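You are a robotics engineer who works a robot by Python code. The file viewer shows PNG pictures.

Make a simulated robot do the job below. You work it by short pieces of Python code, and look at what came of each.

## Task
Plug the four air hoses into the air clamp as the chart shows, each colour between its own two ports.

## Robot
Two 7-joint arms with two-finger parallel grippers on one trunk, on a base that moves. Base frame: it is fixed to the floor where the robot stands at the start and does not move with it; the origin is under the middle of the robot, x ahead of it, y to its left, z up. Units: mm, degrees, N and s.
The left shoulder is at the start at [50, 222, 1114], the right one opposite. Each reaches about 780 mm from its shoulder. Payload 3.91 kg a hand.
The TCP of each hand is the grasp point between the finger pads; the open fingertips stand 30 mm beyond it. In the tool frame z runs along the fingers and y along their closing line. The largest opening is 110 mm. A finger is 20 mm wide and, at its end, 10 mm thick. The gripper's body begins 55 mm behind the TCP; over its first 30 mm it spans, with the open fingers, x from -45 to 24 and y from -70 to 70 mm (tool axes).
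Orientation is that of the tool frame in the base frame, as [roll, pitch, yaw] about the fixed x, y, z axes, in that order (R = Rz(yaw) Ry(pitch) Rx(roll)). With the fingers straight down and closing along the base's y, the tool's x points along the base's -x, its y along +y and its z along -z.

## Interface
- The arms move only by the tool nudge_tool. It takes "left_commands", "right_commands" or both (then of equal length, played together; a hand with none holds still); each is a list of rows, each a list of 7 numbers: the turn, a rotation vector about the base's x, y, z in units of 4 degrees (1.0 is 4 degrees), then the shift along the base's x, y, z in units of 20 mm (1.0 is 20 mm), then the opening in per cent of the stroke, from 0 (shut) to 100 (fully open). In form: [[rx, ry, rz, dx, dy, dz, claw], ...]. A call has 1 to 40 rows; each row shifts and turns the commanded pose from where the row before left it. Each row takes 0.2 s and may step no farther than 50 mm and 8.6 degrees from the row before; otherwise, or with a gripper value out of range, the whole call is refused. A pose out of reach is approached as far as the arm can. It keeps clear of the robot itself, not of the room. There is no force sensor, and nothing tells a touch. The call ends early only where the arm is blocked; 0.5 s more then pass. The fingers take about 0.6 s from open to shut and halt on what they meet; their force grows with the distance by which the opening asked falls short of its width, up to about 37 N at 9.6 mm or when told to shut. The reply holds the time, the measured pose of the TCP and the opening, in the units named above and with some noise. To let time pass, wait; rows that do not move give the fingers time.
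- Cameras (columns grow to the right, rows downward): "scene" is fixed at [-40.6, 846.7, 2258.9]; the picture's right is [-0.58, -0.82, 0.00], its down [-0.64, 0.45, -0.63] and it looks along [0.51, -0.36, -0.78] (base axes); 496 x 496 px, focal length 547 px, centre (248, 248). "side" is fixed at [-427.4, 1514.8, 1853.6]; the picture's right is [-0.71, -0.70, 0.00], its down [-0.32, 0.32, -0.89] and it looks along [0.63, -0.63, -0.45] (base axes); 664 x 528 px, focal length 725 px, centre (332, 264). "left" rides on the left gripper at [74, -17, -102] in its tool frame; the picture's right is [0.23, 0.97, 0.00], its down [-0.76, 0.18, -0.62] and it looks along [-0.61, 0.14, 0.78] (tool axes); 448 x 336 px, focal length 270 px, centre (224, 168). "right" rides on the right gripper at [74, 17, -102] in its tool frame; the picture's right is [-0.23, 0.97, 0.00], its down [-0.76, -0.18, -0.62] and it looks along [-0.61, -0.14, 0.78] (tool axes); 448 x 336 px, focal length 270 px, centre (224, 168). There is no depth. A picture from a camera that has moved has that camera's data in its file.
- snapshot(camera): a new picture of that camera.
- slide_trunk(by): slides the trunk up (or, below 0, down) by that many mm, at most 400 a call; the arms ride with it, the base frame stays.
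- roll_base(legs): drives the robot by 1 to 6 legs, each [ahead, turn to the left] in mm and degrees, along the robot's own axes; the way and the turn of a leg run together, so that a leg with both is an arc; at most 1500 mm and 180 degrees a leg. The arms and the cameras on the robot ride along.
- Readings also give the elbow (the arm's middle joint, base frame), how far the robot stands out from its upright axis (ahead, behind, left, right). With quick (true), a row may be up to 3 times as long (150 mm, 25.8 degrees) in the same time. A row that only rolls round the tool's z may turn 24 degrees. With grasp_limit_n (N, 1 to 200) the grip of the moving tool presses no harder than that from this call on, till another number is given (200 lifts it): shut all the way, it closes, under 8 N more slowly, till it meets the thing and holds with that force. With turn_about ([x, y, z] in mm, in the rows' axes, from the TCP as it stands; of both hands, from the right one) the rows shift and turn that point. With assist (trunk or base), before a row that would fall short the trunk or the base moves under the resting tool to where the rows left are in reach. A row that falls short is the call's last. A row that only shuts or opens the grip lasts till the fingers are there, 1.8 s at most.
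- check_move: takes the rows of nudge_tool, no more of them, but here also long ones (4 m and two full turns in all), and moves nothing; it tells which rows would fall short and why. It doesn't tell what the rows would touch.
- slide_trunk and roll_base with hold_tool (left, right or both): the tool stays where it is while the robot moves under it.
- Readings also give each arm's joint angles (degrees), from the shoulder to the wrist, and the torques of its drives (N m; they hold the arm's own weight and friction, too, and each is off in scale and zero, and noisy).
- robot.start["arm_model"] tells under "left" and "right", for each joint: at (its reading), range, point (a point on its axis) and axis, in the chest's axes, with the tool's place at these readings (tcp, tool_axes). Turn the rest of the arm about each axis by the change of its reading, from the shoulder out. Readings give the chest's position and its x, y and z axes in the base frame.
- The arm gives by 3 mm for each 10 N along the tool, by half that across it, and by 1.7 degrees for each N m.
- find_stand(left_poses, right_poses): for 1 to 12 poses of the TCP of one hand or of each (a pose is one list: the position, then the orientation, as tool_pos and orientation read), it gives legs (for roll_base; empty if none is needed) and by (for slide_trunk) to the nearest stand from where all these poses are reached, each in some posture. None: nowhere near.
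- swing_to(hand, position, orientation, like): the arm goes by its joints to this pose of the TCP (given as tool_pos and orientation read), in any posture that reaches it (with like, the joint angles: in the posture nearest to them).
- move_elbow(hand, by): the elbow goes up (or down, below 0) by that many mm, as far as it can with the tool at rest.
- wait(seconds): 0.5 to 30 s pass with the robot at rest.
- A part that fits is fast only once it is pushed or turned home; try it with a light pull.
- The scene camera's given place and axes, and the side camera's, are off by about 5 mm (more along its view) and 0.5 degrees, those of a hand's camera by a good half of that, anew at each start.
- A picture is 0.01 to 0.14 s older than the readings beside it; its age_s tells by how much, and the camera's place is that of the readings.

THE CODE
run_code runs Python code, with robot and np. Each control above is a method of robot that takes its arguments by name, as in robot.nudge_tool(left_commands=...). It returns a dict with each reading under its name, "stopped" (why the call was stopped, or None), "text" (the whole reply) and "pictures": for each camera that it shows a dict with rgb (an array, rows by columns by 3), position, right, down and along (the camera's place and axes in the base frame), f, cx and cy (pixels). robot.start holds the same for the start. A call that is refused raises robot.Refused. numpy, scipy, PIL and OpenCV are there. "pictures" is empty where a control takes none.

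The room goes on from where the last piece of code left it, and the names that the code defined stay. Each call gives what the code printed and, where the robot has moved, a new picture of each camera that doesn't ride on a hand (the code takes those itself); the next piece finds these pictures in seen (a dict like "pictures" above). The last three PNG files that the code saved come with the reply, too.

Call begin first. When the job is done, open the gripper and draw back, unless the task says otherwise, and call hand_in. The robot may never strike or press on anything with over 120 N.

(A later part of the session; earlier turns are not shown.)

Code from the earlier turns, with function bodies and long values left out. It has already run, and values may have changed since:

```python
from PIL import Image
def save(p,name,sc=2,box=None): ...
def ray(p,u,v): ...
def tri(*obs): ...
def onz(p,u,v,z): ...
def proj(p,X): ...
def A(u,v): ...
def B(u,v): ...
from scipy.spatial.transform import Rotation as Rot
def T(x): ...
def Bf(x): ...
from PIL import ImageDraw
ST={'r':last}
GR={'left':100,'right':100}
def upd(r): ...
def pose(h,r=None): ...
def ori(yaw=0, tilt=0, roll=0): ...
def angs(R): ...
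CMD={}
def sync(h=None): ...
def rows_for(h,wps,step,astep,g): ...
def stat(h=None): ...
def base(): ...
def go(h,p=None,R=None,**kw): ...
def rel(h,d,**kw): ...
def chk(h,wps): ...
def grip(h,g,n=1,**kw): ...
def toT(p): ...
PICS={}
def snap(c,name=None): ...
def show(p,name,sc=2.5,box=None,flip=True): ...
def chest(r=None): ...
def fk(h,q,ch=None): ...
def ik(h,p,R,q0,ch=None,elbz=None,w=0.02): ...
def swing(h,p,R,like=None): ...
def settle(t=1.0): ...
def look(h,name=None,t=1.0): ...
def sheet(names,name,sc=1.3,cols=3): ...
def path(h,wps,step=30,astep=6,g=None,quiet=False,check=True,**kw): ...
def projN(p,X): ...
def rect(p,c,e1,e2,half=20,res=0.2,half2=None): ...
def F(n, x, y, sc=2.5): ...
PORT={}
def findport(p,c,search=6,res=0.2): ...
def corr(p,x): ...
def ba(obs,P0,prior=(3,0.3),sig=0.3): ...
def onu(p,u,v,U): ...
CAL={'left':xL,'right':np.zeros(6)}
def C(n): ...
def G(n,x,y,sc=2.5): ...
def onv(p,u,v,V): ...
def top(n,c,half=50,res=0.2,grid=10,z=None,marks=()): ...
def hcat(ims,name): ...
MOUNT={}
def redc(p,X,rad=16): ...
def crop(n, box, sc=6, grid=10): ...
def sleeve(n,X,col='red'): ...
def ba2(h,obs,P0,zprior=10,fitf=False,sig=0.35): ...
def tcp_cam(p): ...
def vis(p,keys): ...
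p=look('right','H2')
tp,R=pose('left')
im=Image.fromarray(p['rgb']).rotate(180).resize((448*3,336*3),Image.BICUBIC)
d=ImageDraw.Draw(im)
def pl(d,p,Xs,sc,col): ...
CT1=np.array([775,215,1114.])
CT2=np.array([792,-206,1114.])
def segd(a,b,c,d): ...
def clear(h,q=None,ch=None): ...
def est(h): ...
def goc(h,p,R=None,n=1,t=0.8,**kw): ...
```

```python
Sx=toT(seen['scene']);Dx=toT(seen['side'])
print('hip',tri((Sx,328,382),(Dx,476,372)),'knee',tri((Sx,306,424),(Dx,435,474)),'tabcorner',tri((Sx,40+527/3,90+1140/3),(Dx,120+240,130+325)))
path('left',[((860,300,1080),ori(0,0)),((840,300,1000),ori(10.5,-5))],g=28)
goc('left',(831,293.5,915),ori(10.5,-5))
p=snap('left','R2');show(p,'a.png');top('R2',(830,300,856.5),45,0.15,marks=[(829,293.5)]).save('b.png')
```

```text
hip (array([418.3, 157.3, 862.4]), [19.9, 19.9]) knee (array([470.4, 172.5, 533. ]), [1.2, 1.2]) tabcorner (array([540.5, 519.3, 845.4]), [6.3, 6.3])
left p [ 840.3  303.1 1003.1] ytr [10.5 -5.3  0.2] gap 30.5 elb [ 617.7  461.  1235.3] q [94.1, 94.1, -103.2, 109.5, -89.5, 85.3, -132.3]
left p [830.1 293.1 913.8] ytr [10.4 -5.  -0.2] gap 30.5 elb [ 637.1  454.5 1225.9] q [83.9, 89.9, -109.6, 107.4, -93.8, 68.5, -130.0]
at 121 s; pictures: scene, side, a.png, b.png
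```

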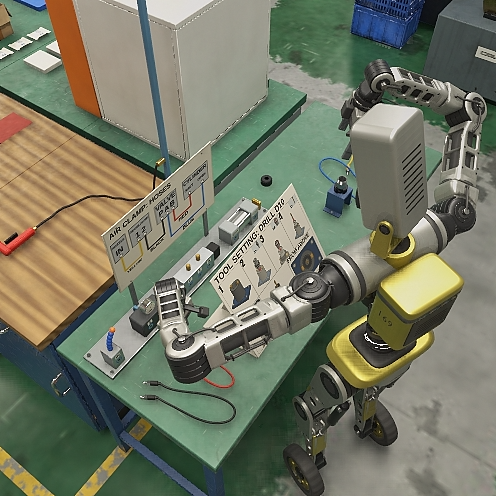

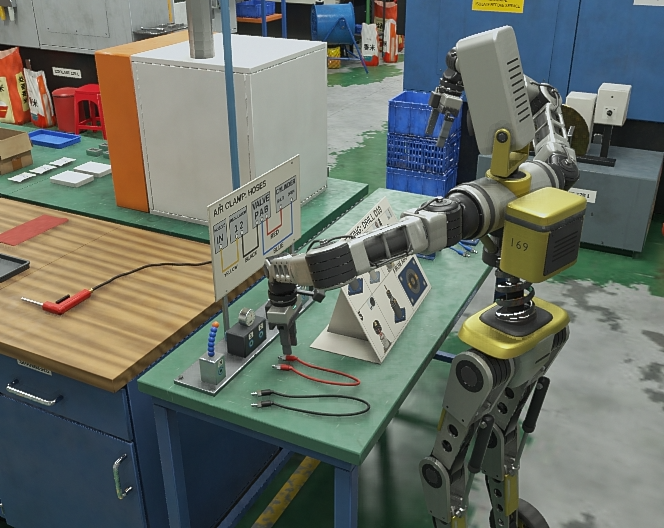

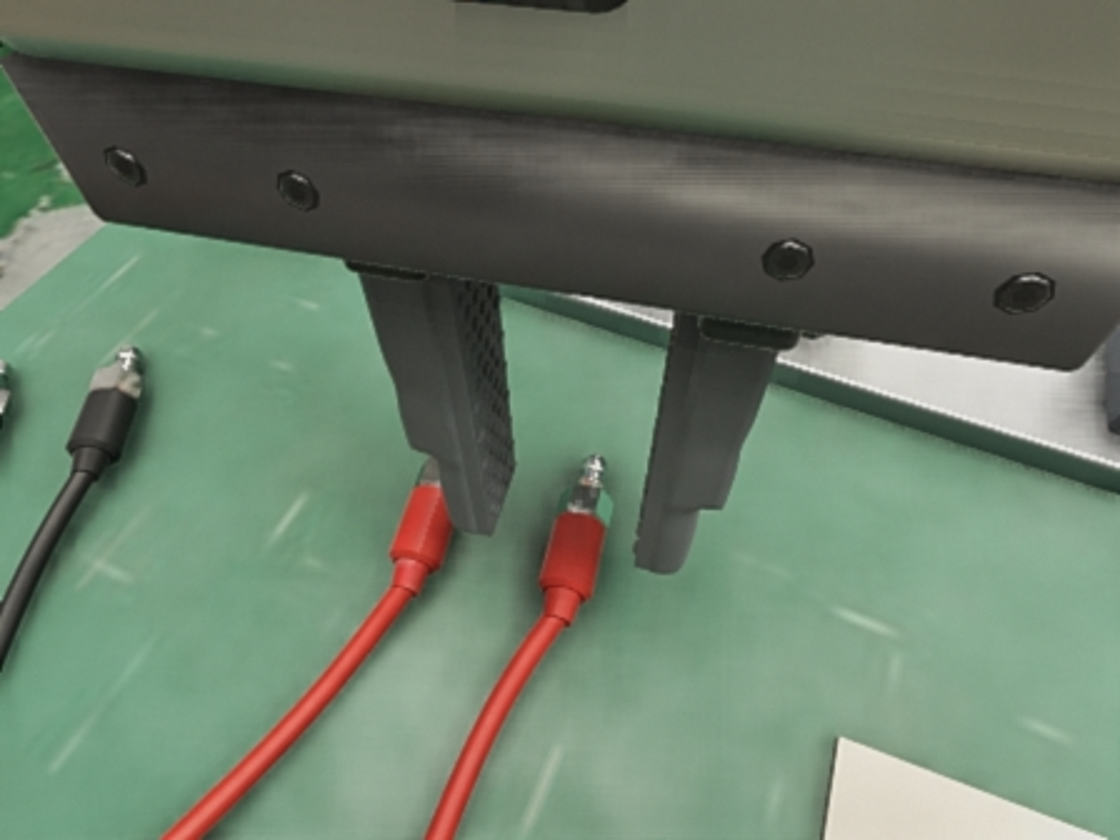

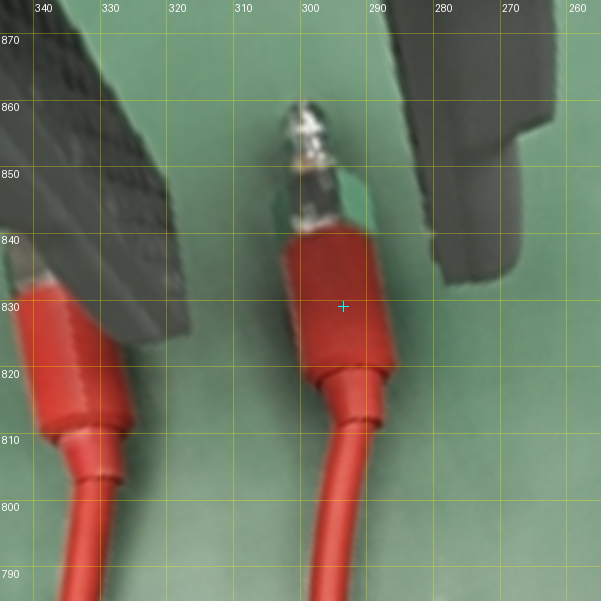

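```python
goc('left',(829.3,294.5,892),ori(10.5,-5),step=10)
goc('left',(829.3,294.5,882.3),ori(10.5,-5),step=5)
a,Ra,p=est('left');PICS['R3']=p;print(a)
grip('left',0);settle(.5);a,Ra,p=est('left');PICS['R4']=p;print(a);GZ=a[2]
rel('left',(0,0,35),step=10);look('left','R5')
hcat([crop(n,(170,120,290,270),4) for n in['R3','R4','R5']],'a.png')
```

```text
left p [829.3 294.1 891.8] ytr [10.9 -4.5 -0.1] gap 30.5 elb [ 645.4  453.5 1223.7] q [81.1, 88.2, -111.1, 106.0, -95.2, 64.1, -128.8]
left p [827.8 293.5 881.8] ytr [10.5 -5.2  0.2] gap 30.5 elb [ 649.4  446.  1221.7] q [79.9, 86.9, -111.7, 104.6, -95.0, 62.8, -129.4]
[828.4 294.6 881.7]
gap 12.3
[828.4 294.6 881.6]
left p [828.6 295.4 917.5] ytr [10.5 -5.2  0.2] gap 12.3 elb [ 635.3  458.2 1222.5] q [82.6, 90.6, -107.7, 108.2, -94.0, 69.6, -129.8]
at 130 s; pictures: scene, side, a.png
```

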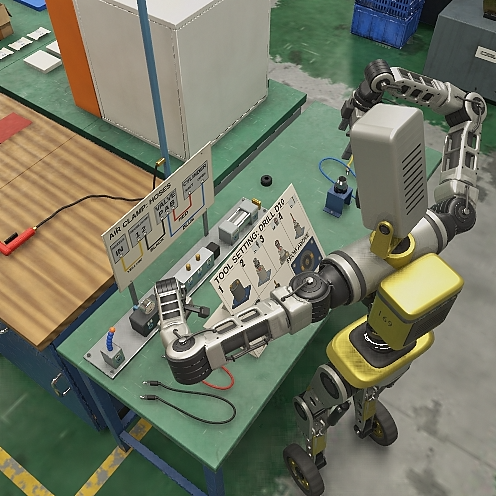

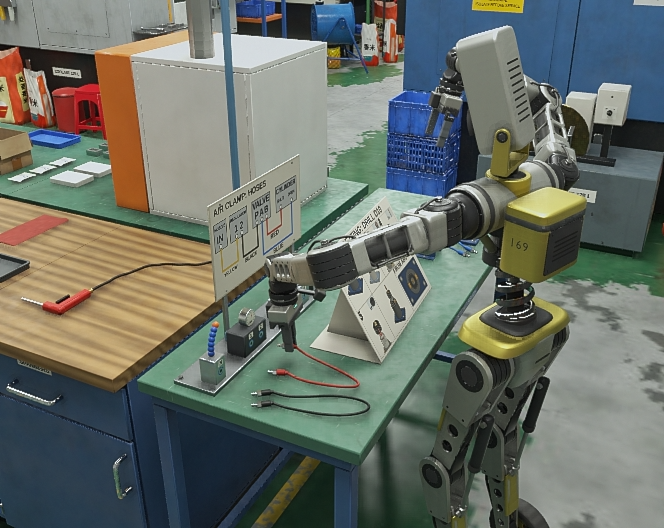

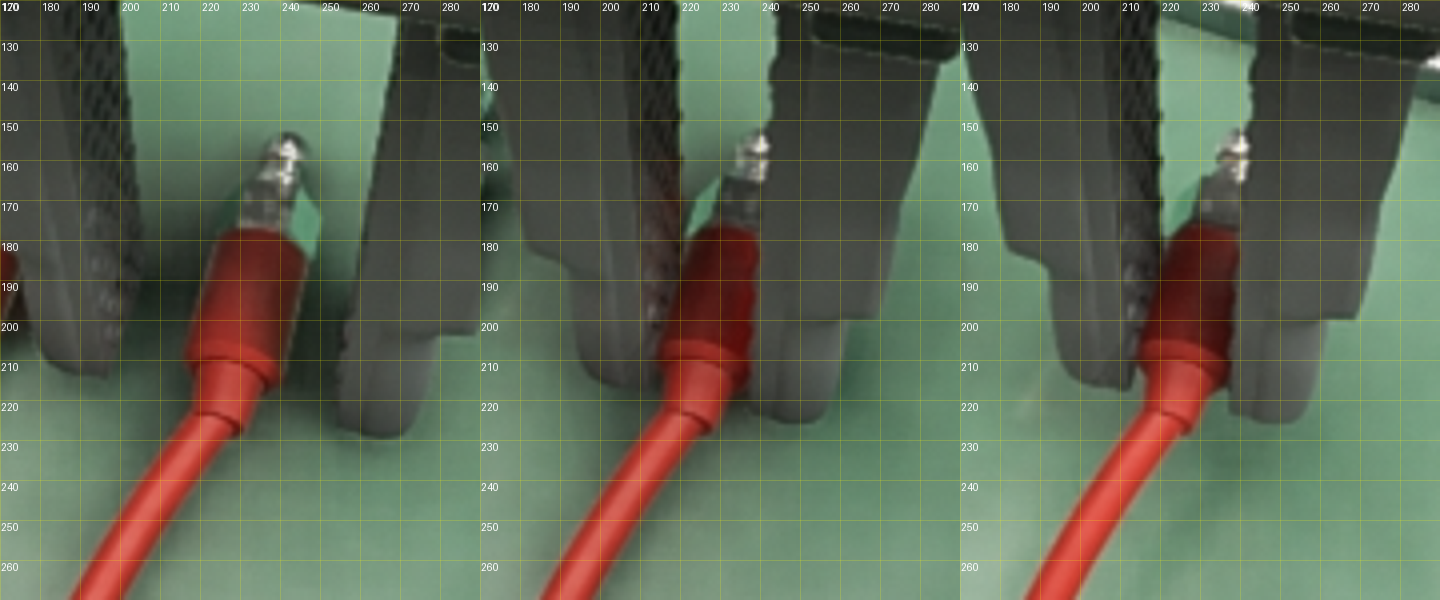

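```python
def camT(h): return corr(MOUNT[h],CAL[h])
PLUG={}
def setplug(h,tipT,dirT): PLUG[h]=(np.array(tipT,float),np.array(dirT,float)/np.linalg.norm(dirT))
def circ(c,d,r,n=32):
    a=np.cross(d,[0,0,1.]) if abs(d[2])<0.9 else np.cross(d,[0,1.,0]);a/=np.linalg.norm(a);b=np.cross(d,a);t=np.linspace(0,2*np.pi,n+1)
    return c+r*(np.cos(t)[:,None]*a+np.sin(t)[:,None]*b)
def over(n,box,sc,curves):
    im=crop(n,box,sc,grid=0);d=ImageDraw.Draw(im)
    for cam,X,col in curves:
        uv=(np.array([448,336])-projN(cam,np.array(X))-np.array(box[:2]))*sc; d.line([tuple(a) for a in uv],fill=col)
    return im
def plugcurves(cam,tip,d,col=(0,255,255)):
    return [(cam,circ(tip-d*s_,d,r),col) for s_,r in [(0,1.5),(3,3.5),(13,3.5),(22,6.5),(44,6.5),(51,4)]]+[(cam,[tip+d*15,tip],col)]
Rg=ori(0,-5)
setplug('left',Rg.T@np.array([31.5,0,856.5-881.7]),Rg.T@np.array([1.,0,0]));print(PLUG)
hcat([over(n,(190,130,270,240),7,plugcurves(camT('left'),*PLUG['left'])) for n in ['R4','R5']],'a.png')
path('left',[((875,290,950),ori(0,-5)),((878,220,950),ori(0,-5))],step=15);print(clear('left'))
r=upd(robot.move_elbow(hand='left',by=70));stat('left');print(clear('left'))
```

```text
{'left': (array([-33.6,   0. ,  22.4]), array([-1. ,  0. , -0.1]))}
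left p [878.7 218.2 948.8] ytr [-0.2 -5.2  0.2] gap 12.3 elb [ 700.6  416.8 1226.4] q [84.8, 75.6, -102.6, 102.0, -91.1, 76.5, -131.9]
(101, 218, 118)
left p [878.8 218.6 948.6] ytr [-0.1 -5.1  0.1] gap 12.3 elb [ 715.4  398.  1273. ] q [118.3, 68.8, -144.6, 102.1, -81.0, 64.4, -132.9]
(107, 225, 118)
at 133 s; pictures: scene, side, a.png
```

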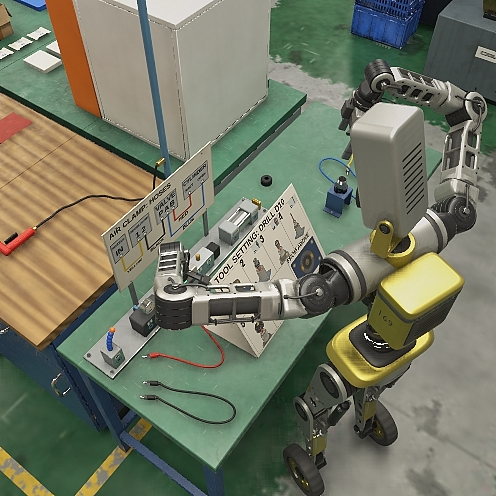

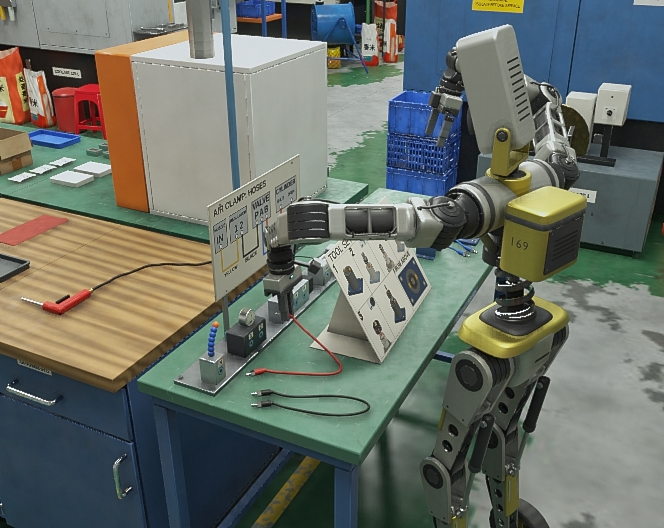

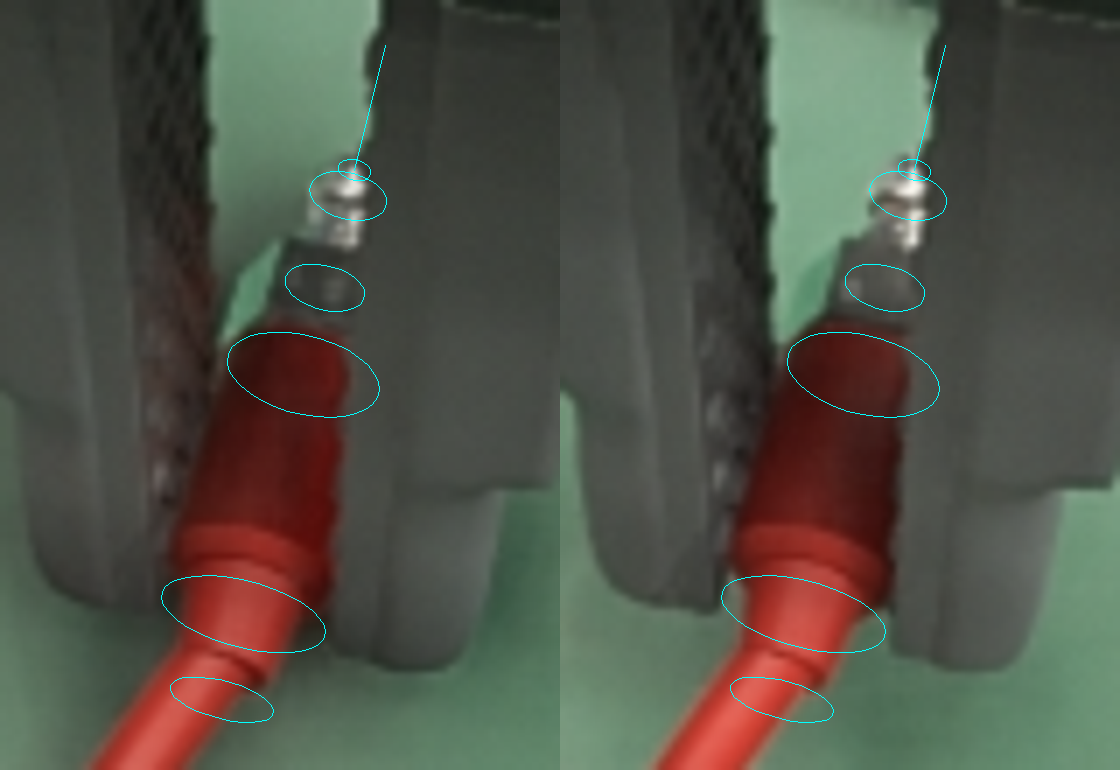

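```python
setplug('left',Rg.T@np.array([32.5,0,856.5-881.7]),Rg.T@np.array([1.,0,0]))
sync('left')
for v in [160,100,40]:
    go('left',(878,v,950),ori(0,-5),step=12);print(clear('left'))
    if clear('left')[0]<75: break
show(look('left','R6'),'a.png')
```

```text
left p [876.1 162.6 953.2] ytr [-0.1 -5.1  0.1] gap 12.3 elb [ 740.1  370.3 1275.8] q [110.2, 62.5, -133.9, 103.1, -81.5, 65.8, -124.0]
(100, 205, 114)
left p [876.9 100.5 952.2] ytr [-0.1 -5.1  0.1] gap 12.3 elb [ 768.1  331.  1259.1] q [101.5, 54.4, -123.2, 100.8, -82.5, 67.7, -116.3]
(101, 176, 111)
left p [876.7  39.1 952.7] ytr [-0.1 -5.1  0.1] gap 12.3 elb [ 791.2  283.7 1260.6] q [98.8, 44.1, -119.9, 95.9, -80.4, 67.7, -111.0]
(105, 152, 110)
at 139 s; pictures: scene, side, a.png
```

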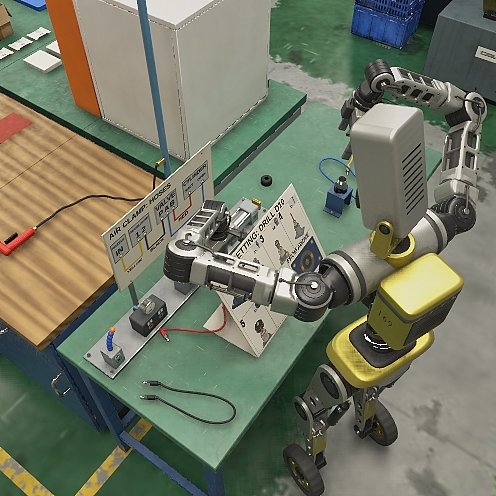

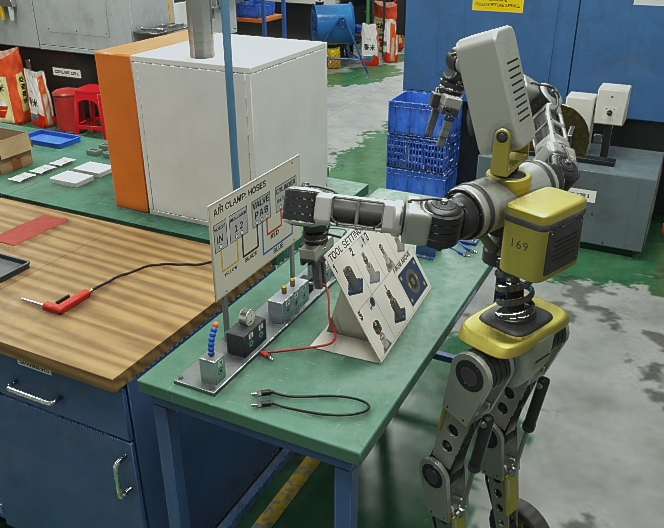

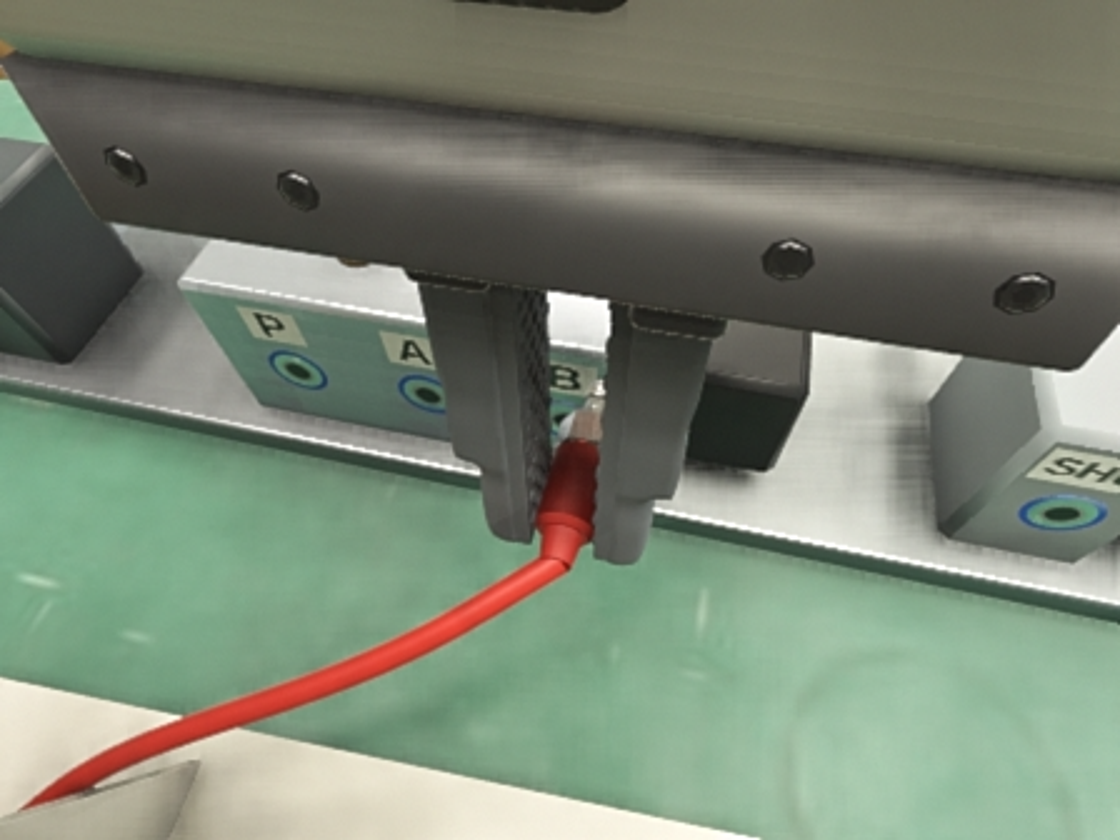

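```python
go('left',(876,-35,945),ori(0,-5),step=12);print(clear('left'))
look('left','S1')
go('left',(874,-50,918),ori(0,-5),step=12);print(clear('left'))
look('left','S2')
show(PICS['S2'],'a.png')
PORT['SHUT']=np.array([917.5,-87.5,891.3]);PORT['OPEN']=np.array([916.4,-197.5,891.3])
obs=[]
for n in ['R6','S1','S2','V1','V2']:
    for k in ['P','A','B','SHUT','OPEN']:
        uv=projN(C(n),PORT[k])
        if not(15<uv[0]<433 and 12<uv[1]<320): continue
        X,sc,uv=findport(C(n),PORT[k])
        if sc>0.85: print(n,k,X,round(sc,2)); obs.append((n,k,uv))
for k in ['P','A','B','SHUT']: 
    oo=[(C(n),*uv) for n,kk,uv in obs if kk==k]
    if len(oo)>1: print(k,tri(*oo))
```

```text
left p [874.3 -34.7 945.8] ytr [-0.1 -5.2  0. ] gap 12.3 elb [ 803.3  212.9 1252.8] q [96.5, 30.9, -118.2, 87.1, -77.1, 67.0, -107.1]
(101, 136, 104)
left p [872.7 -47.5 917.8] ytr [-0.2 -5.2  0. ] gap 12.3 elb [ 806.2  195.7 1235.8] q [92.7, 27.8, -118.5, 83.6, -78.4, 64.7, -106.8]
(87, 121, 104)
R6 P [919.9 142.9 889.2] 0.94
R6 A [919.3  97.6 889.7] 0.96
R6 SHUT [917.5 -87.9 890.7] 0.97
S1 P [919.9 141.4 890.3] 0.93
S1 A [919.3  96.2 890.9] 0.94
S1 B [918.9  51.4 891. ] 0.96
S1 SHUT [917.5 -88.1 891.6] 0.98
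S2 A [919.3  97.8 889.7] 0.92
S2 B [918.9  52.9 889.8] 0.92
S2 SHUT [917.5 -87.2 890.4] 0.98
V1 P [919.9 142.5 892. ] 0.92
V1 A [919.3  97.6 892.4] 0.87
V1 B [918.9  52.8 892.7] 0.91
V1 SHUT [917.5 -86.7 893.8] 0.9
V2 P [919.9 142.8 890.8] 0.9
V2 B [918.9  52.9 891.9] 0.93
V2 SHUT [917.5 -86.6 892.9] 0.93
V2 OPEN [ 916.4 -196.1  893.9] 0.92
P (array([920.6, 143.1, 888.9]), [0.5, 0.2, 0.5, 0.5])
A (array([919.9,  97.6, 889.5]), [0.4, 0.4, 0.5, 0.5])
B (array([919.7,  52.7, 889.7]), [0.5, 0.7, 0.5, 0.6])
SHUT (array([917.9, -87.8, 890.8]), [0.5, 0.5, 0.8, 0.8, 0.8])
at 144 s; pictures: scene, side, a.png
```

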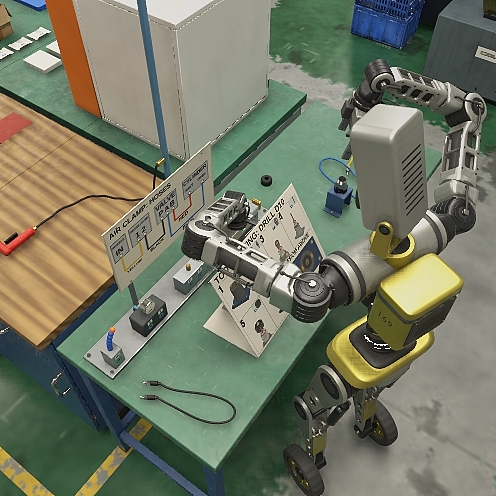

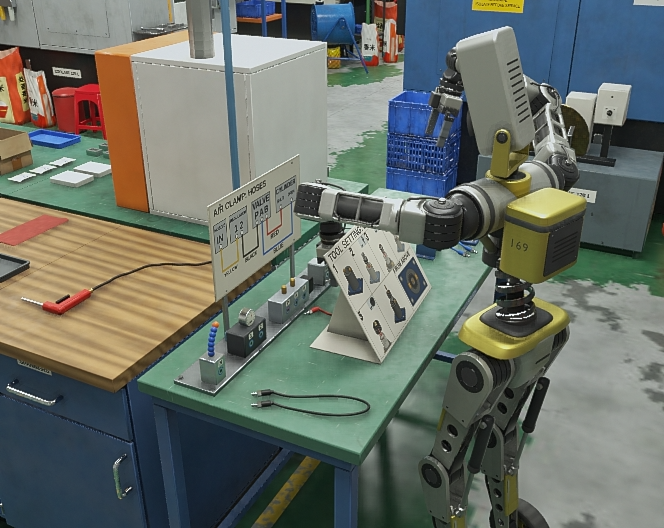

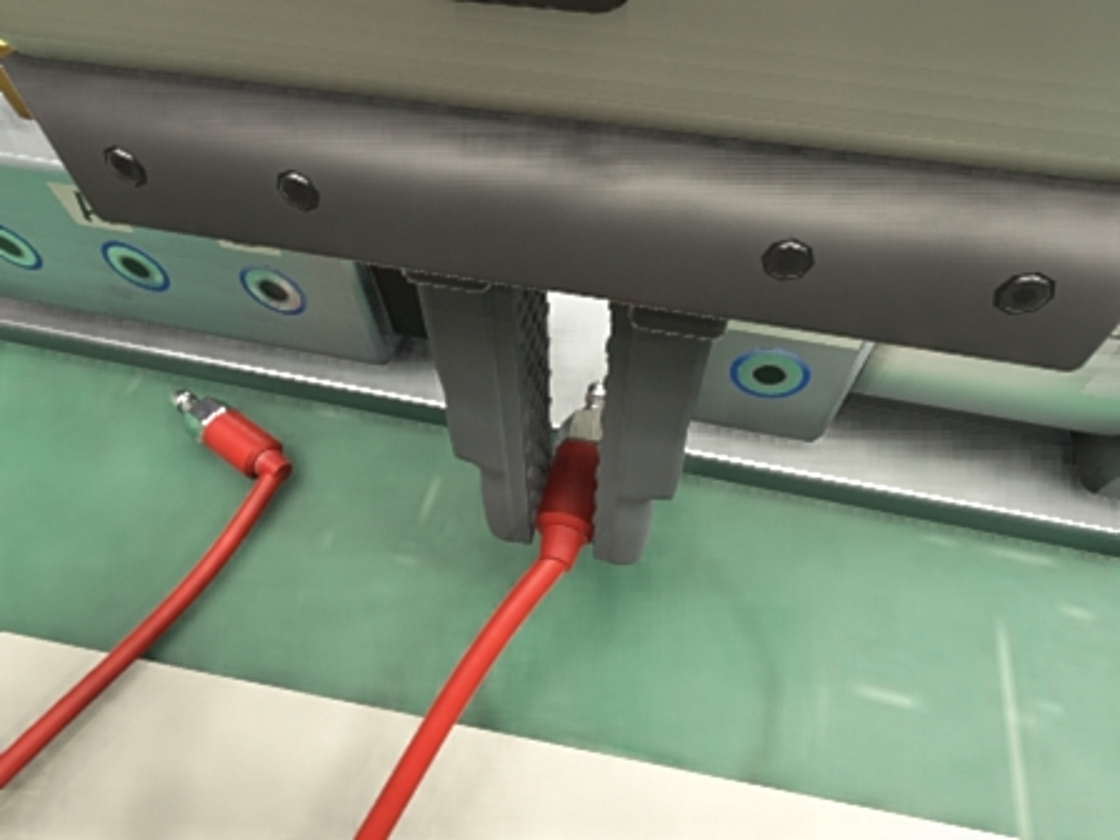

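```python
PORT['SHUT']=np.array([917.9,-87.7,890.5]);PORT['P']=np.array([920.3,142.8,890.2]);PORT['A']=np.array([919.8,97.6,890.3]);PORT['B']=np.array([919.4,52.7,890.4])
AX=np.array([np.cos(np.radians(-0.55)),np.sin(np.radians(-0.55)),0])
r=upd(robot.move_elbow(hand='left',by=50));print(clear('left'))
def tcpfor(h,k,depth,R,off=(0,0)): return PORT[k]+AX*depth+np.array([0,off[0],off[1]])-R@PLUG[h][0]
def portcurves(p,k,col=(255,255,0)): return [(C(p),circ(PORT[k],AX,r),col) for r in (3.8,10)]
def tipnow(h,k,name=None):
    a,Ra,p=est(h); t=a+Ra@PLUG[h][0]-PORT[k]
    if name: PICS[name]=p
    print('tip-port',t,'cmd',CMD[h][0]+CMD[h][1]@PLUG[h][0]-PORT[k],'ytr',angs(Ra),'gap',ST['r'][h+'_finger_gap']); return t,p
def view(h,p,k,box=None,sc=7):
    box=box or ((195,120,275,235) if h=='left' else (173,120,253,235))
    return over(p,box,sc,plugcurves(camT(h),*PLUG[h])[:2]+portcurves(p,k))
RI=ori(-0.55,-5)
go('left',tcpfor('left','SHUT',-10,RI),RI,step=10)
goc('left',tcpfor('left','SHUT',-4,RI),RI,n=2,step=5);print(clear('left'))
t,p=tipnow('left','SHUT','S3')
hcat([view('left',p,'SHUT'),crop(p,(195,120,275,235),7,0)],'a.png')
```

```text
(93, 162, 104)
left p [874.9 -83.6 917.2] ytr [-0.6 -5.3  0.2] gap 12.3 elb [ 802.8  146.2 1260.3] q [97.0, 17.0, -128.7, 75.9, -66.2, 58.6, -110.6]
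left p [880.8 -87.6 916.1] ytr [-0.6 -4.5  0.1] gap 12.3 elb [ 804.4  147.3 1253.6] q [95.9, 17.4, -126.0, 74.6, -68.5, 60.6, -110.3]
(89, 132, 109)
tip-port [-3.6  0.2  0.6] cmd [-4.  0.  0.] ytr [-0.6 -4.6 -0. ] gap 12.3
at 150 s; pictures: scene, side, a.png
```

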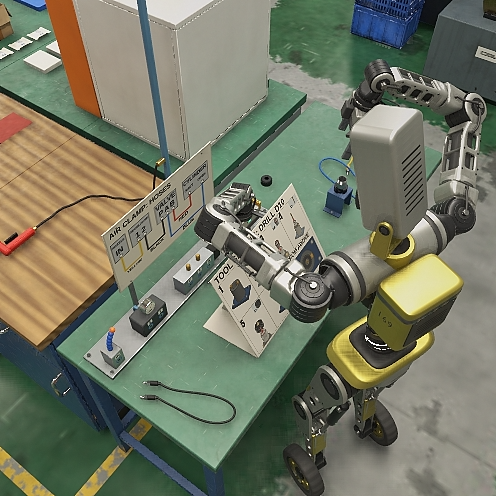

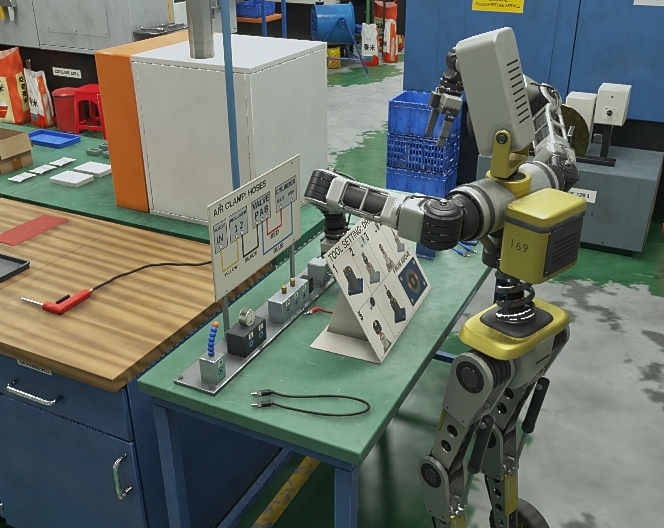

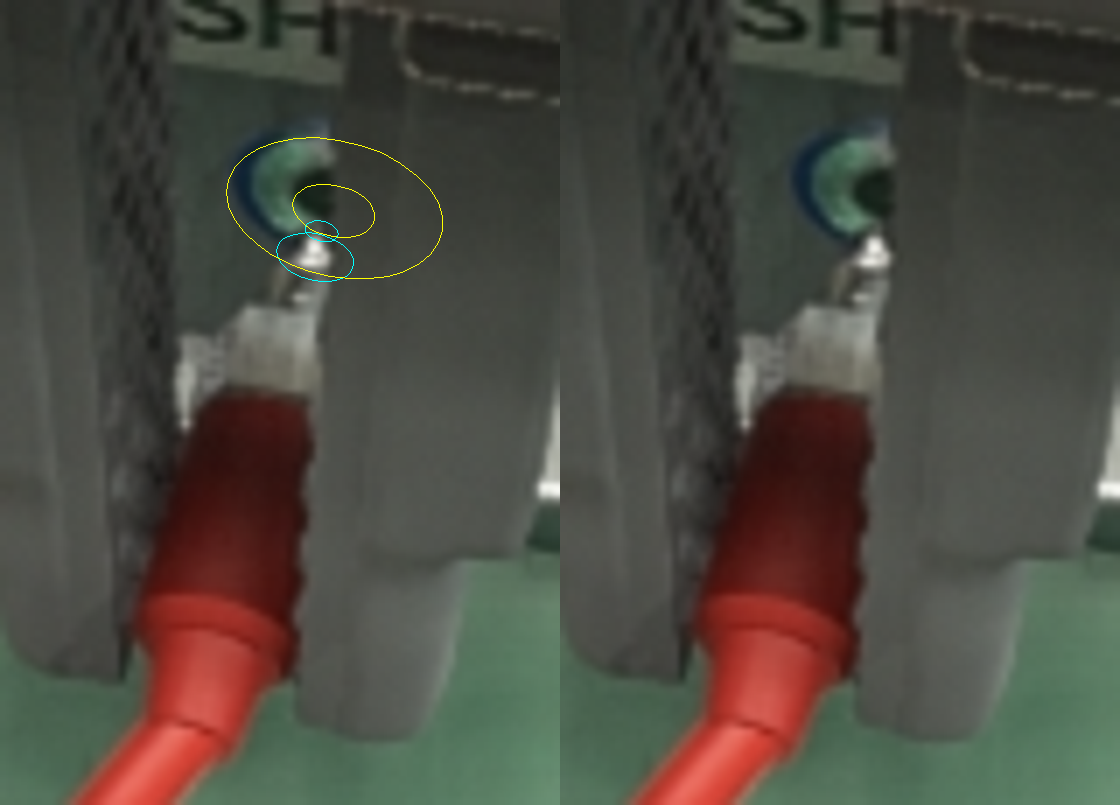

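```python
ims=[]
for dpt in [-2,0,2,4]:
    go('left',tcpfor('left','SHUT',dpt,RI),RI,quiet=True,check=False);settle(.5)
    t,p=tipnow('left','SHUT'); ims.append(view('left',p,'SHUT',(205,125,260,190),7)); print(ST['r']['left_joint torques'])
hcat(ims,'a.png')
```

```text
tip-port [-2.1 -0.3  1.3] cmd [-2.  0.  0.] ytr [-0.6 -4.7  0. ] gap 12.3
[14.99, 0.29, 4.45, -1.0, 0.11, 0.03, 0.0]
tip-port [-0.7  0.7  1.2] cmd [0. 0. 0.] ytr [-0.6 -4.7  0. ] gap 12.3
[14.75, 0.18, 4.41, -0.99, 0.1, 0.02, 0.0]
tip-port [2.1 0.2 1.8] cmd [ 2. -0.  0.] ytr [-0.6 -4.7  0.1] gap 12.3
[14.93, 0.07, 4.47, -0.88, 0.13, 0.0, 0.0]
tip-port [3.9 0.5 1.4] cmd [ 4. -0.  0.] ytr [-0.6 -4.6  0.1] gap 12.3
[14.57, 0.28, 4.05, -1.6, -0.17, -0.33, -0.06]
at 155 s; pictures: scene, side, a.png
```

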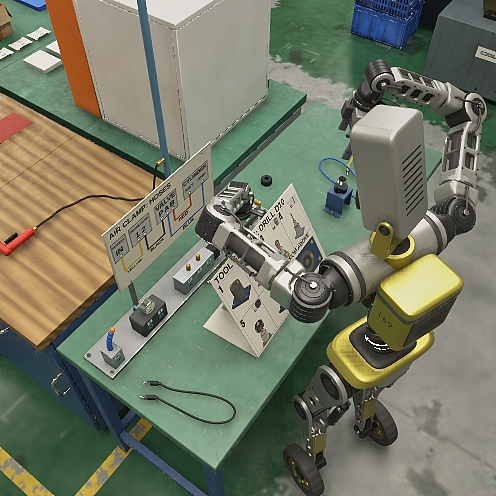

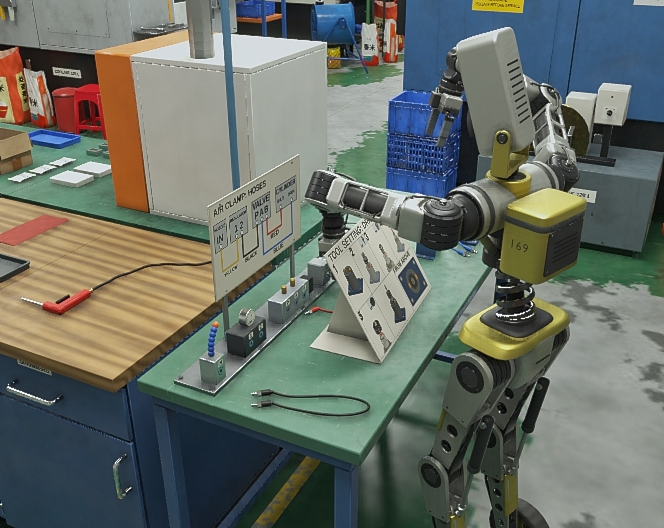

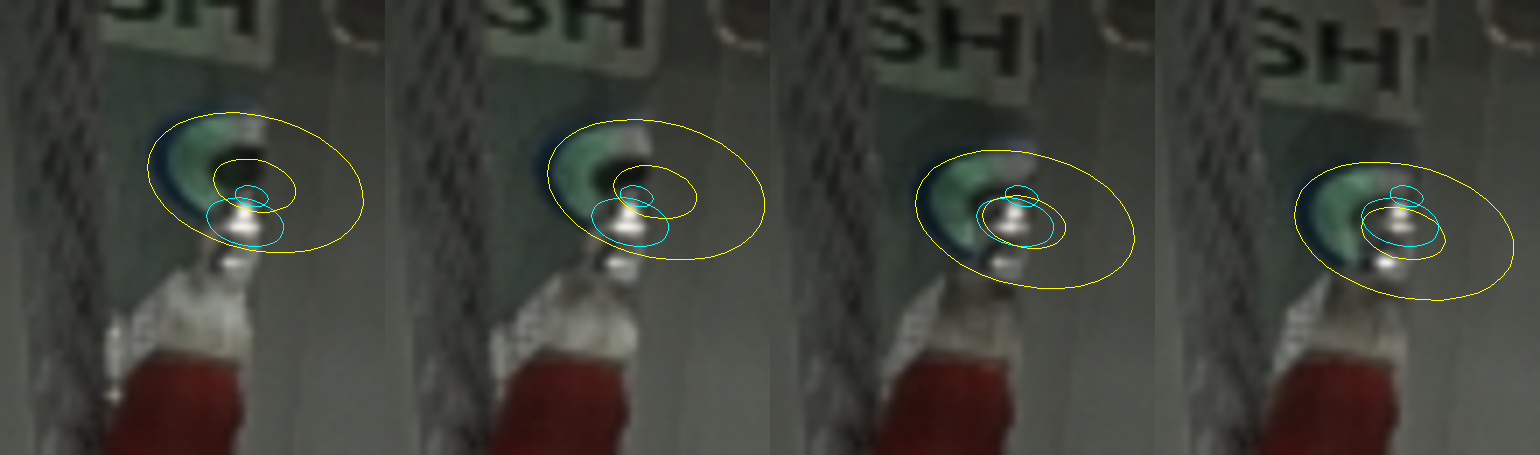

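```python
def jac(h,pt):
    q=ST['r'][h+'_joint angles']; J=[]
    a,R,_=fk(h,q); loc=R.T@(pt-a)
    for i in range(7):
        q2=np.array(q,float);q2[i]+=0.1; b,R2,_=fk(h,q2); J.append((b+R2@loc-pt)/np.radians(0.1)/1000)
    return np.array(J)
SW=np.array([0.35,0.3,0.15,0.12,0.04,0.04,0.03])
def force(h,t0,t1=None):
    t1=np.array(ST['r'][h+'_joint torques'] if t1 is None else t1); a,R=pose(h)
    J=jac(h,a+R@PLUG[h][0]); f=np.linalg.lstsq(J/SW[:,None],(t1-np.array(t0))/SW,rcond=None)[0]
    return f  # force that the hand puts on the world
T0=[14.89,0.18,4.44,-0.96,0.11,0.02,0.0]
print(force('left',T0))
ims=[]
for dpt,dz in [(4,-1),(6,-1),(8,-1)]:
    go('left',tcpfor('left','SHUT',dpt,RI,(0,dz)),RI,quiet=True,check=False);settle(.5)
    t,p=tipnow('left','SHUT'); ims.append(view('left',p,'SHUT',(205,125,260,190),7)); f=force('left',T0);print('F',f)
    if np.linalg.norm(f)>12: break
hcat(ims,'a.png')
```

```text
[ 2.2 -1.  -2.5]
tip-port [4.2 0.4 1.4] cmd [ 4. -0. -1.] ytr [-0.5 -4.6  0.1] gap 12.3
F [ 3.3 -1.4 -4.4]
tip-port [ 4.2 -0.4  1.6] cmd [ 6.  -0.1 -1. ] ytr [-0.6 -4.7  0.2] gap 12.3
F [ 4.7 -1.9 -5.4]
tip-port [ 4.9 -0.4  1.9] cmd [ 8.  -0.1 -1. ] ytr [-0.6 -4.8  0.1] gap 12.3
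F [ 5.5 -2.  -5.4]
at 157 s; pictures: scene, side, a.png
```

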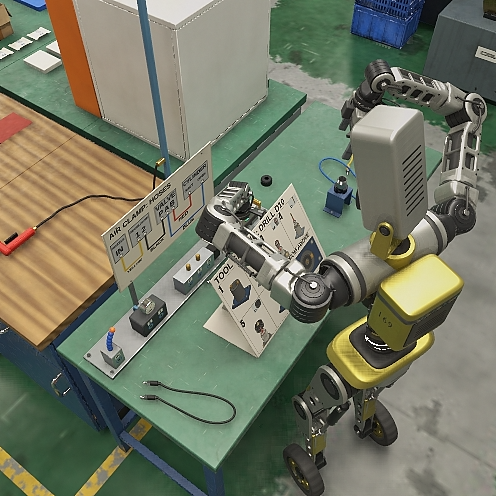

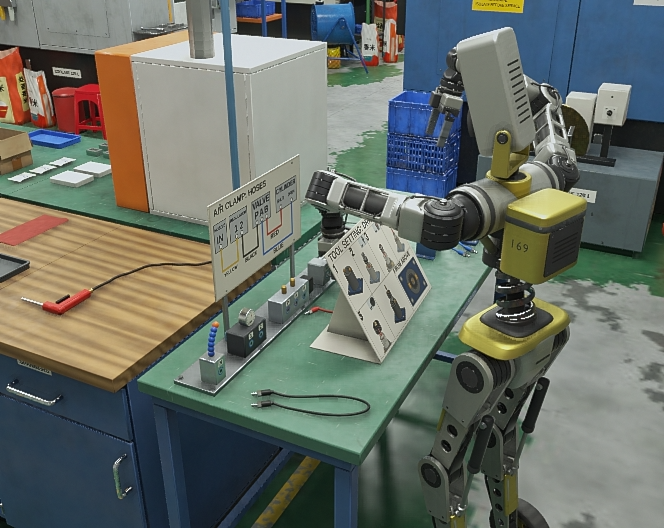

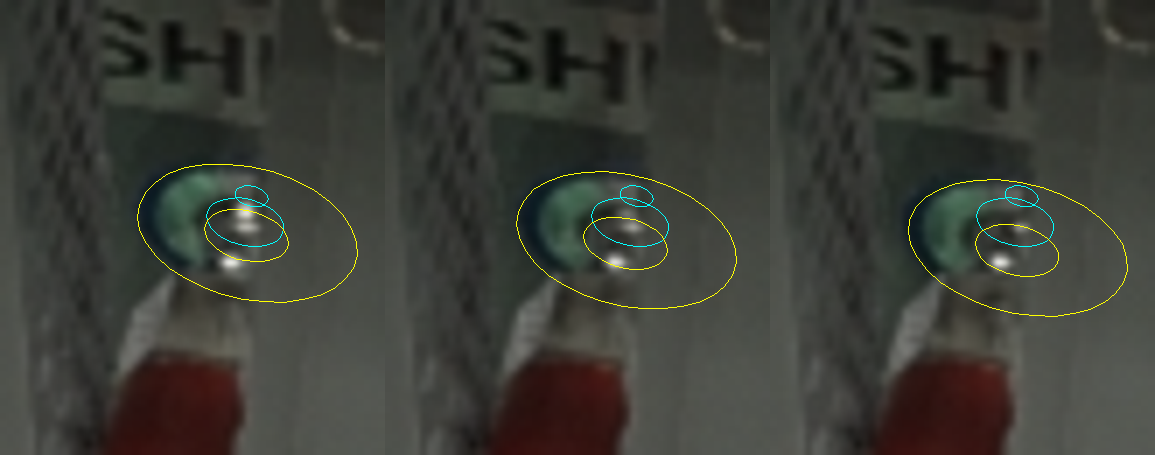

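```python
ims=[]
for dpt,dv,dz in [(8,0.7,2),(10,0.7,2),(12,0.7,2),(14,0.7,2)]:
    go('left',tcpfor('left','SHUT',dpt,RI,(dv,dz)),RI,quiet=True,check=False);settle(.5)
    t,p=tipnow('left','SHUT'); ims.append(view('left',p,'SHUT',(205,125,260,190),7)); f=force('left',T0);print('F',f)
    if np.linalg.norm(f)>15: break
hcat(ims,'a.png')
```

```text
tip-port [ 5.2 -0.3  1.5] cmd [8.  0.6 2. ] ytr [-0.7 -5.   0. ] gap 12.3
F [2.9 0.7 0.7]
tip-port [ 5.1 -0.4  2.1] cmd [10.   0.6  2. ] ytr [-0.7 -5.2 -0. ] gap 12.3
F [5.3 0.3 0.8]
tip-port [7.  0.3 1.8] cmd [12.   0.6  2. ] ytr [-0.6 -5.3  0. ] gap 12.3
F [ 5.9 -0.2  0.5]
tip-port [7.5 0.4 1.7] cmd [14.   0.6  2. ] ytr [-0.6 -5.3  0. ] gap 12.3
F [ 7.7 -1.  -1.2]
at 161 s; pictures: scene, side, a.png
```

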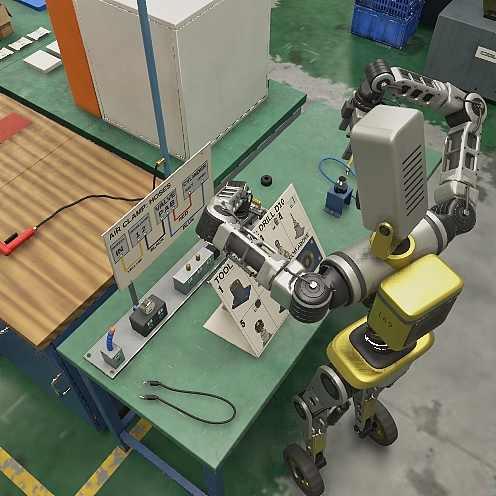

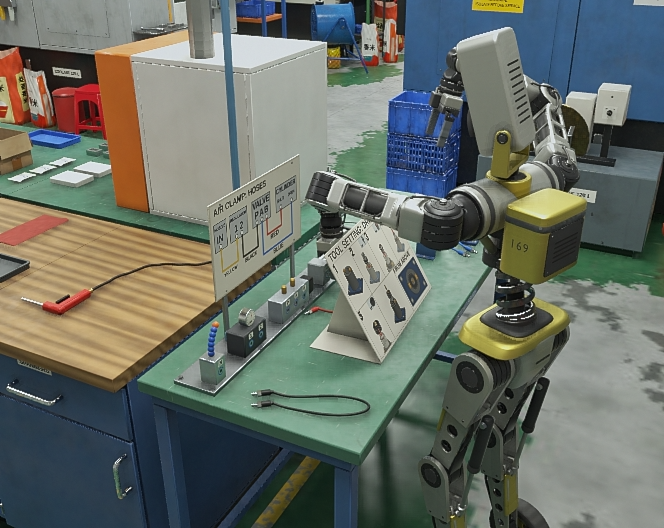

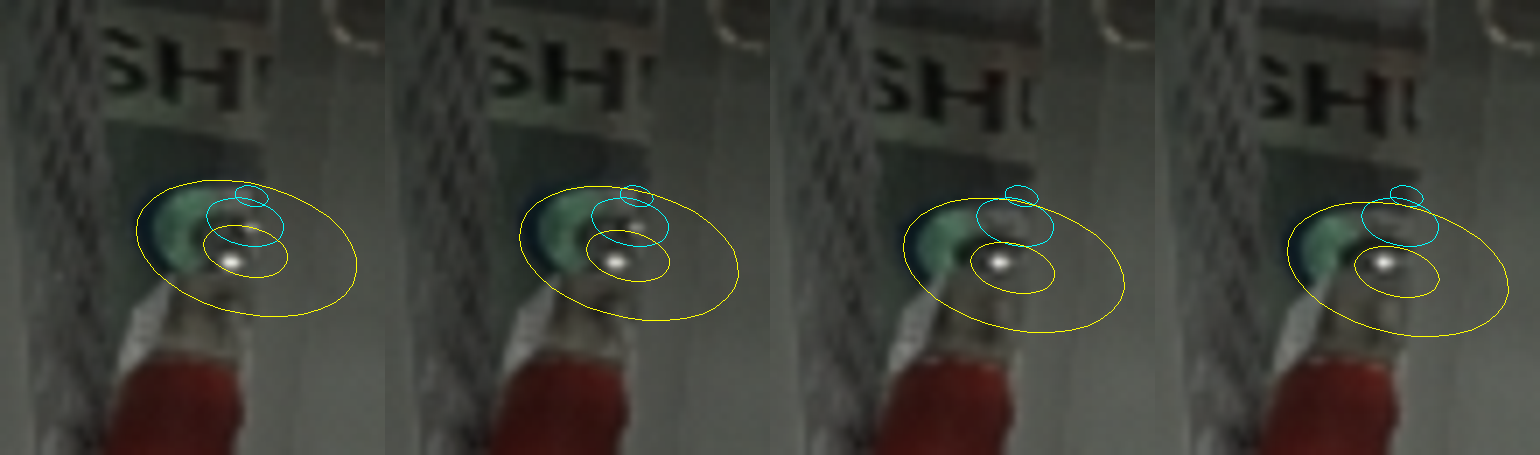

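```python
def push(h,k,R,T0,d0,off,dmax=40,fmax=25,step=2.5,stopdepth=None):
    ims=[];off=np.array(off,float);dpt=d0
    box=(205,125,260,200) if h=='left' else (188,125,243,200)
    while dpt<=dmax:
        go(h,tcpfor(h,k,dpt,R,off),R,quiet=True,check=False);settle(.5)
        a,Ra,p=est(h); t=a+Ra@PLUG[h][0]-PORT[k]; f=force(h,T0)
        print('cmd %.1f'%dpt,off,'tip',t,'F',f,'ytr',angs(Ra),'chest',chest()[0][:2]); ims.append(view(h,p,k,box,4))
        if np.linalg.norm(f)>fmax or (stopdepth and t[0]>stopdepth): break
        if t[0]>3: off-=np.clip(f[1:]*[0.3,0.15],-.7,.7)
        dpt+=step
    hcat(ims[-7:],'a.png'); return dpt,off
dp,off=push('left','SHUT',RI,T0,16,(0.9,2.2),dmax=34,fmax=22)
```

```text
cmd 16.0 [0.9 2.2] tip [8.5 0.2 2.1] F [10.9 -1.8 -1.6] ytr [-0.6 -5.5  0.1] chest [379.   -1.2]
cmd 18.5 [1.4 2.4] tip [10.  -0.4  1.1] F [14.9 -1.  -1.5] ytr [-0.7 -5.8  0.2] chest [377.6  -1.7]
cmd 21.0 [1.7 2.7] tip [ 9.8 -0.6  1.2] F [16.6  0.3  0.5] ytr [-0.9 -6.   0.1] chest [377.5  -1.8]
left p [896.4 -87.8 918.5] ytr [-0.9 -6.1  0.2] gap 12.3 elb [ 805.5  140.5 1238.3] q [93.8, 16.5, -124.2, 68.0, -66.2, 64.0, -115.9]
Traceback (most recent call last):
  File "code40", line 13, in <module>
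    dp,off=push('left','SHUT',RI,T0,16,(0.9,2.2),dmax=34,fmax=22)
           ~~~~^^^^^^^^^^^^^^^^^^^^^^^^^^^^^^^^^^^^^^^^^^^^^^^^^^
  File "code40", line 6, in push
    go(h,tcpfor(h,k,dpt,R,off),R,quiet=True,check=False);settle(.5)
    ~~^^^^^^^^^^^^^^^^^^^^^^^^^^^^^^^^^^^^^^^^^^^^^^^^^^
  File "code4", line 47, in go
    def go(h,p=None,R=None,**kw): return path(h,[(p,R)],**kw)
                                         ~~~~^^^^^^^^^^^^^^^^
  File "code13", line 16, in path
    sync(h); stat(h); raise RuntimeError('off by %.1f mm %.1f deg '%(e,a)+r['text'])
                      ^^^^^^^^^^^^^^^^^^^^^^^^^^^^^^^^^^^^^^^^^^^^^^^^^^^^^^^^^^^^^^
RuntimeError: off by 12.7 mm 1.2 deg t: 164.6
left_tool_pos: [877.2, 204.2, 918.5]
left_orientation: [179.8, -6.1, -162.2]
left_finger_gap: 12.3
left_joint angles: [93.8, 16.5, -124.2, 68.0, -66.2, 64.0, -115.9]
left_joint torques: [20.71, 4.71, 3.77, -8.48, -3.15, -2.0, -0.11]
left_elbow: [717.9, 391.3, 1238.3]
right_tool_pos: [728.8, -47.2, 1299.8]
right_orientation: [180.0, 15.3, -128.1]
right_finger_gap: 109.7
right_joint angles: [122.2, 44.9, -80.1, 103.3, -60.9, 99.6, -168.5]
right_joint torques: [9.07, -1.88, 4.42, -2.43, -0.13, -0.24, 0.06]
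right_elbow: [573.2, -307.8, 1352.7]
left joints allow a turn about the tool's z of: [50.0, -290.0]
trunk travel left (down, up): [-476.0, 6.0]
robot x, y, heading: [361.9, 123.6, -3.0]
stands out: [581.0, 293.0, 365.0, 484.0]
chest position: [357.8, 119.3, 1231.1]
chest axes: [[0.9983, -0.0576, 0.002], [0.0576, 0.9983, 0.0007], [-0.0021, -0.0006, 1.0]]
at 165 s; pictures: scene, side
```

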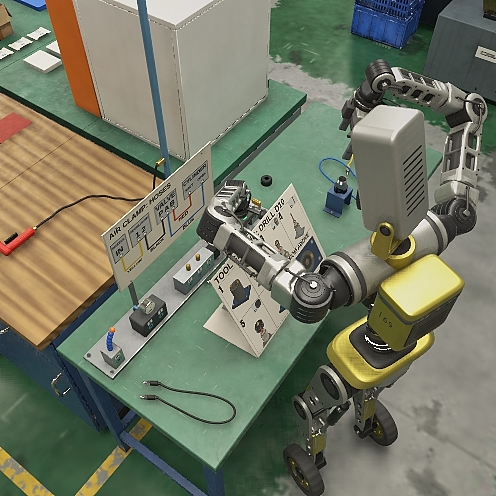

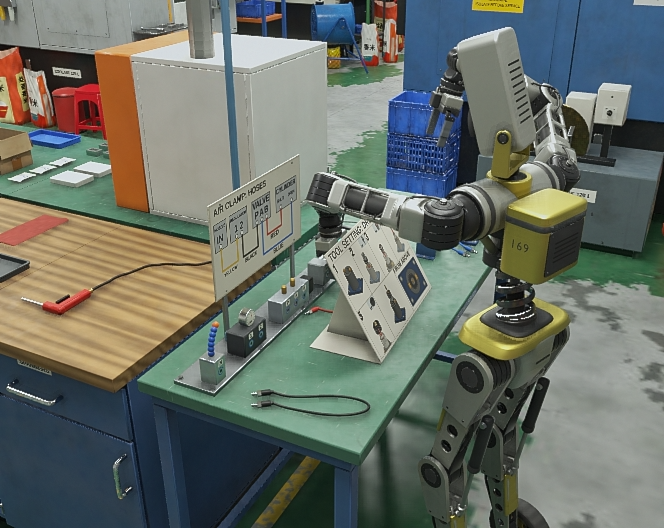

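```python
CMD['left']=(tcpfor('left','SHUT',23.5,RI,(1.6,2.6)),RI)
def path(h,wps,step=30,astep=6,g=None,quiet=False,check=True,tol=12,**kw):
    if g is not None: GR[h]=g
    rows,end=rows_for(h,wps,step,astep,GR[h])
    if check:
        c=robot.check_move(**{h+'_commands':rows[:40]})
        if 'every row is in reach' not in c['text']: raise RuntimeError(c['text'])
    for i in range(0,len(rows),40):
        r=upd(robot.nudge_tool(**{h+'_commands':rows[i:i+40]},**kw))
        if r.get('stopped'):
            sync(h); stat(h); raise RuntimeError('stopped '+r['text'][:300])
    CMD[h]=end
    p,R=pose(h); e=np.linalg.norm(p-end[0]); a=np.degrees(Rot.from_matrix(R@end[1].T).magnitude())
    if check and (e>tol or a>3):
        sync(h); stat(h); raise RuntimeError('off by %.1f mm %.1f deg '%(e,a)+r['text'][:300])
    if not quiet: stat(h)
    return True
settle(.5);t,p=tipnow('left','SHUT');print(force('left',T0))
hcat([view('left',p,'SHUT',(195,120,275,235)),crop(p,(195,120,275,235),7,0)],'a.png')
```

```text
tip-port [10.5 -0.1  2.4] cmd [23.5  1.4  2.6] ytr [-0.8 -6.3  0.2] gap 12.3
[19.8 -1.4 -0.7]
at 165 s; pictures: scene, side, a.png
```

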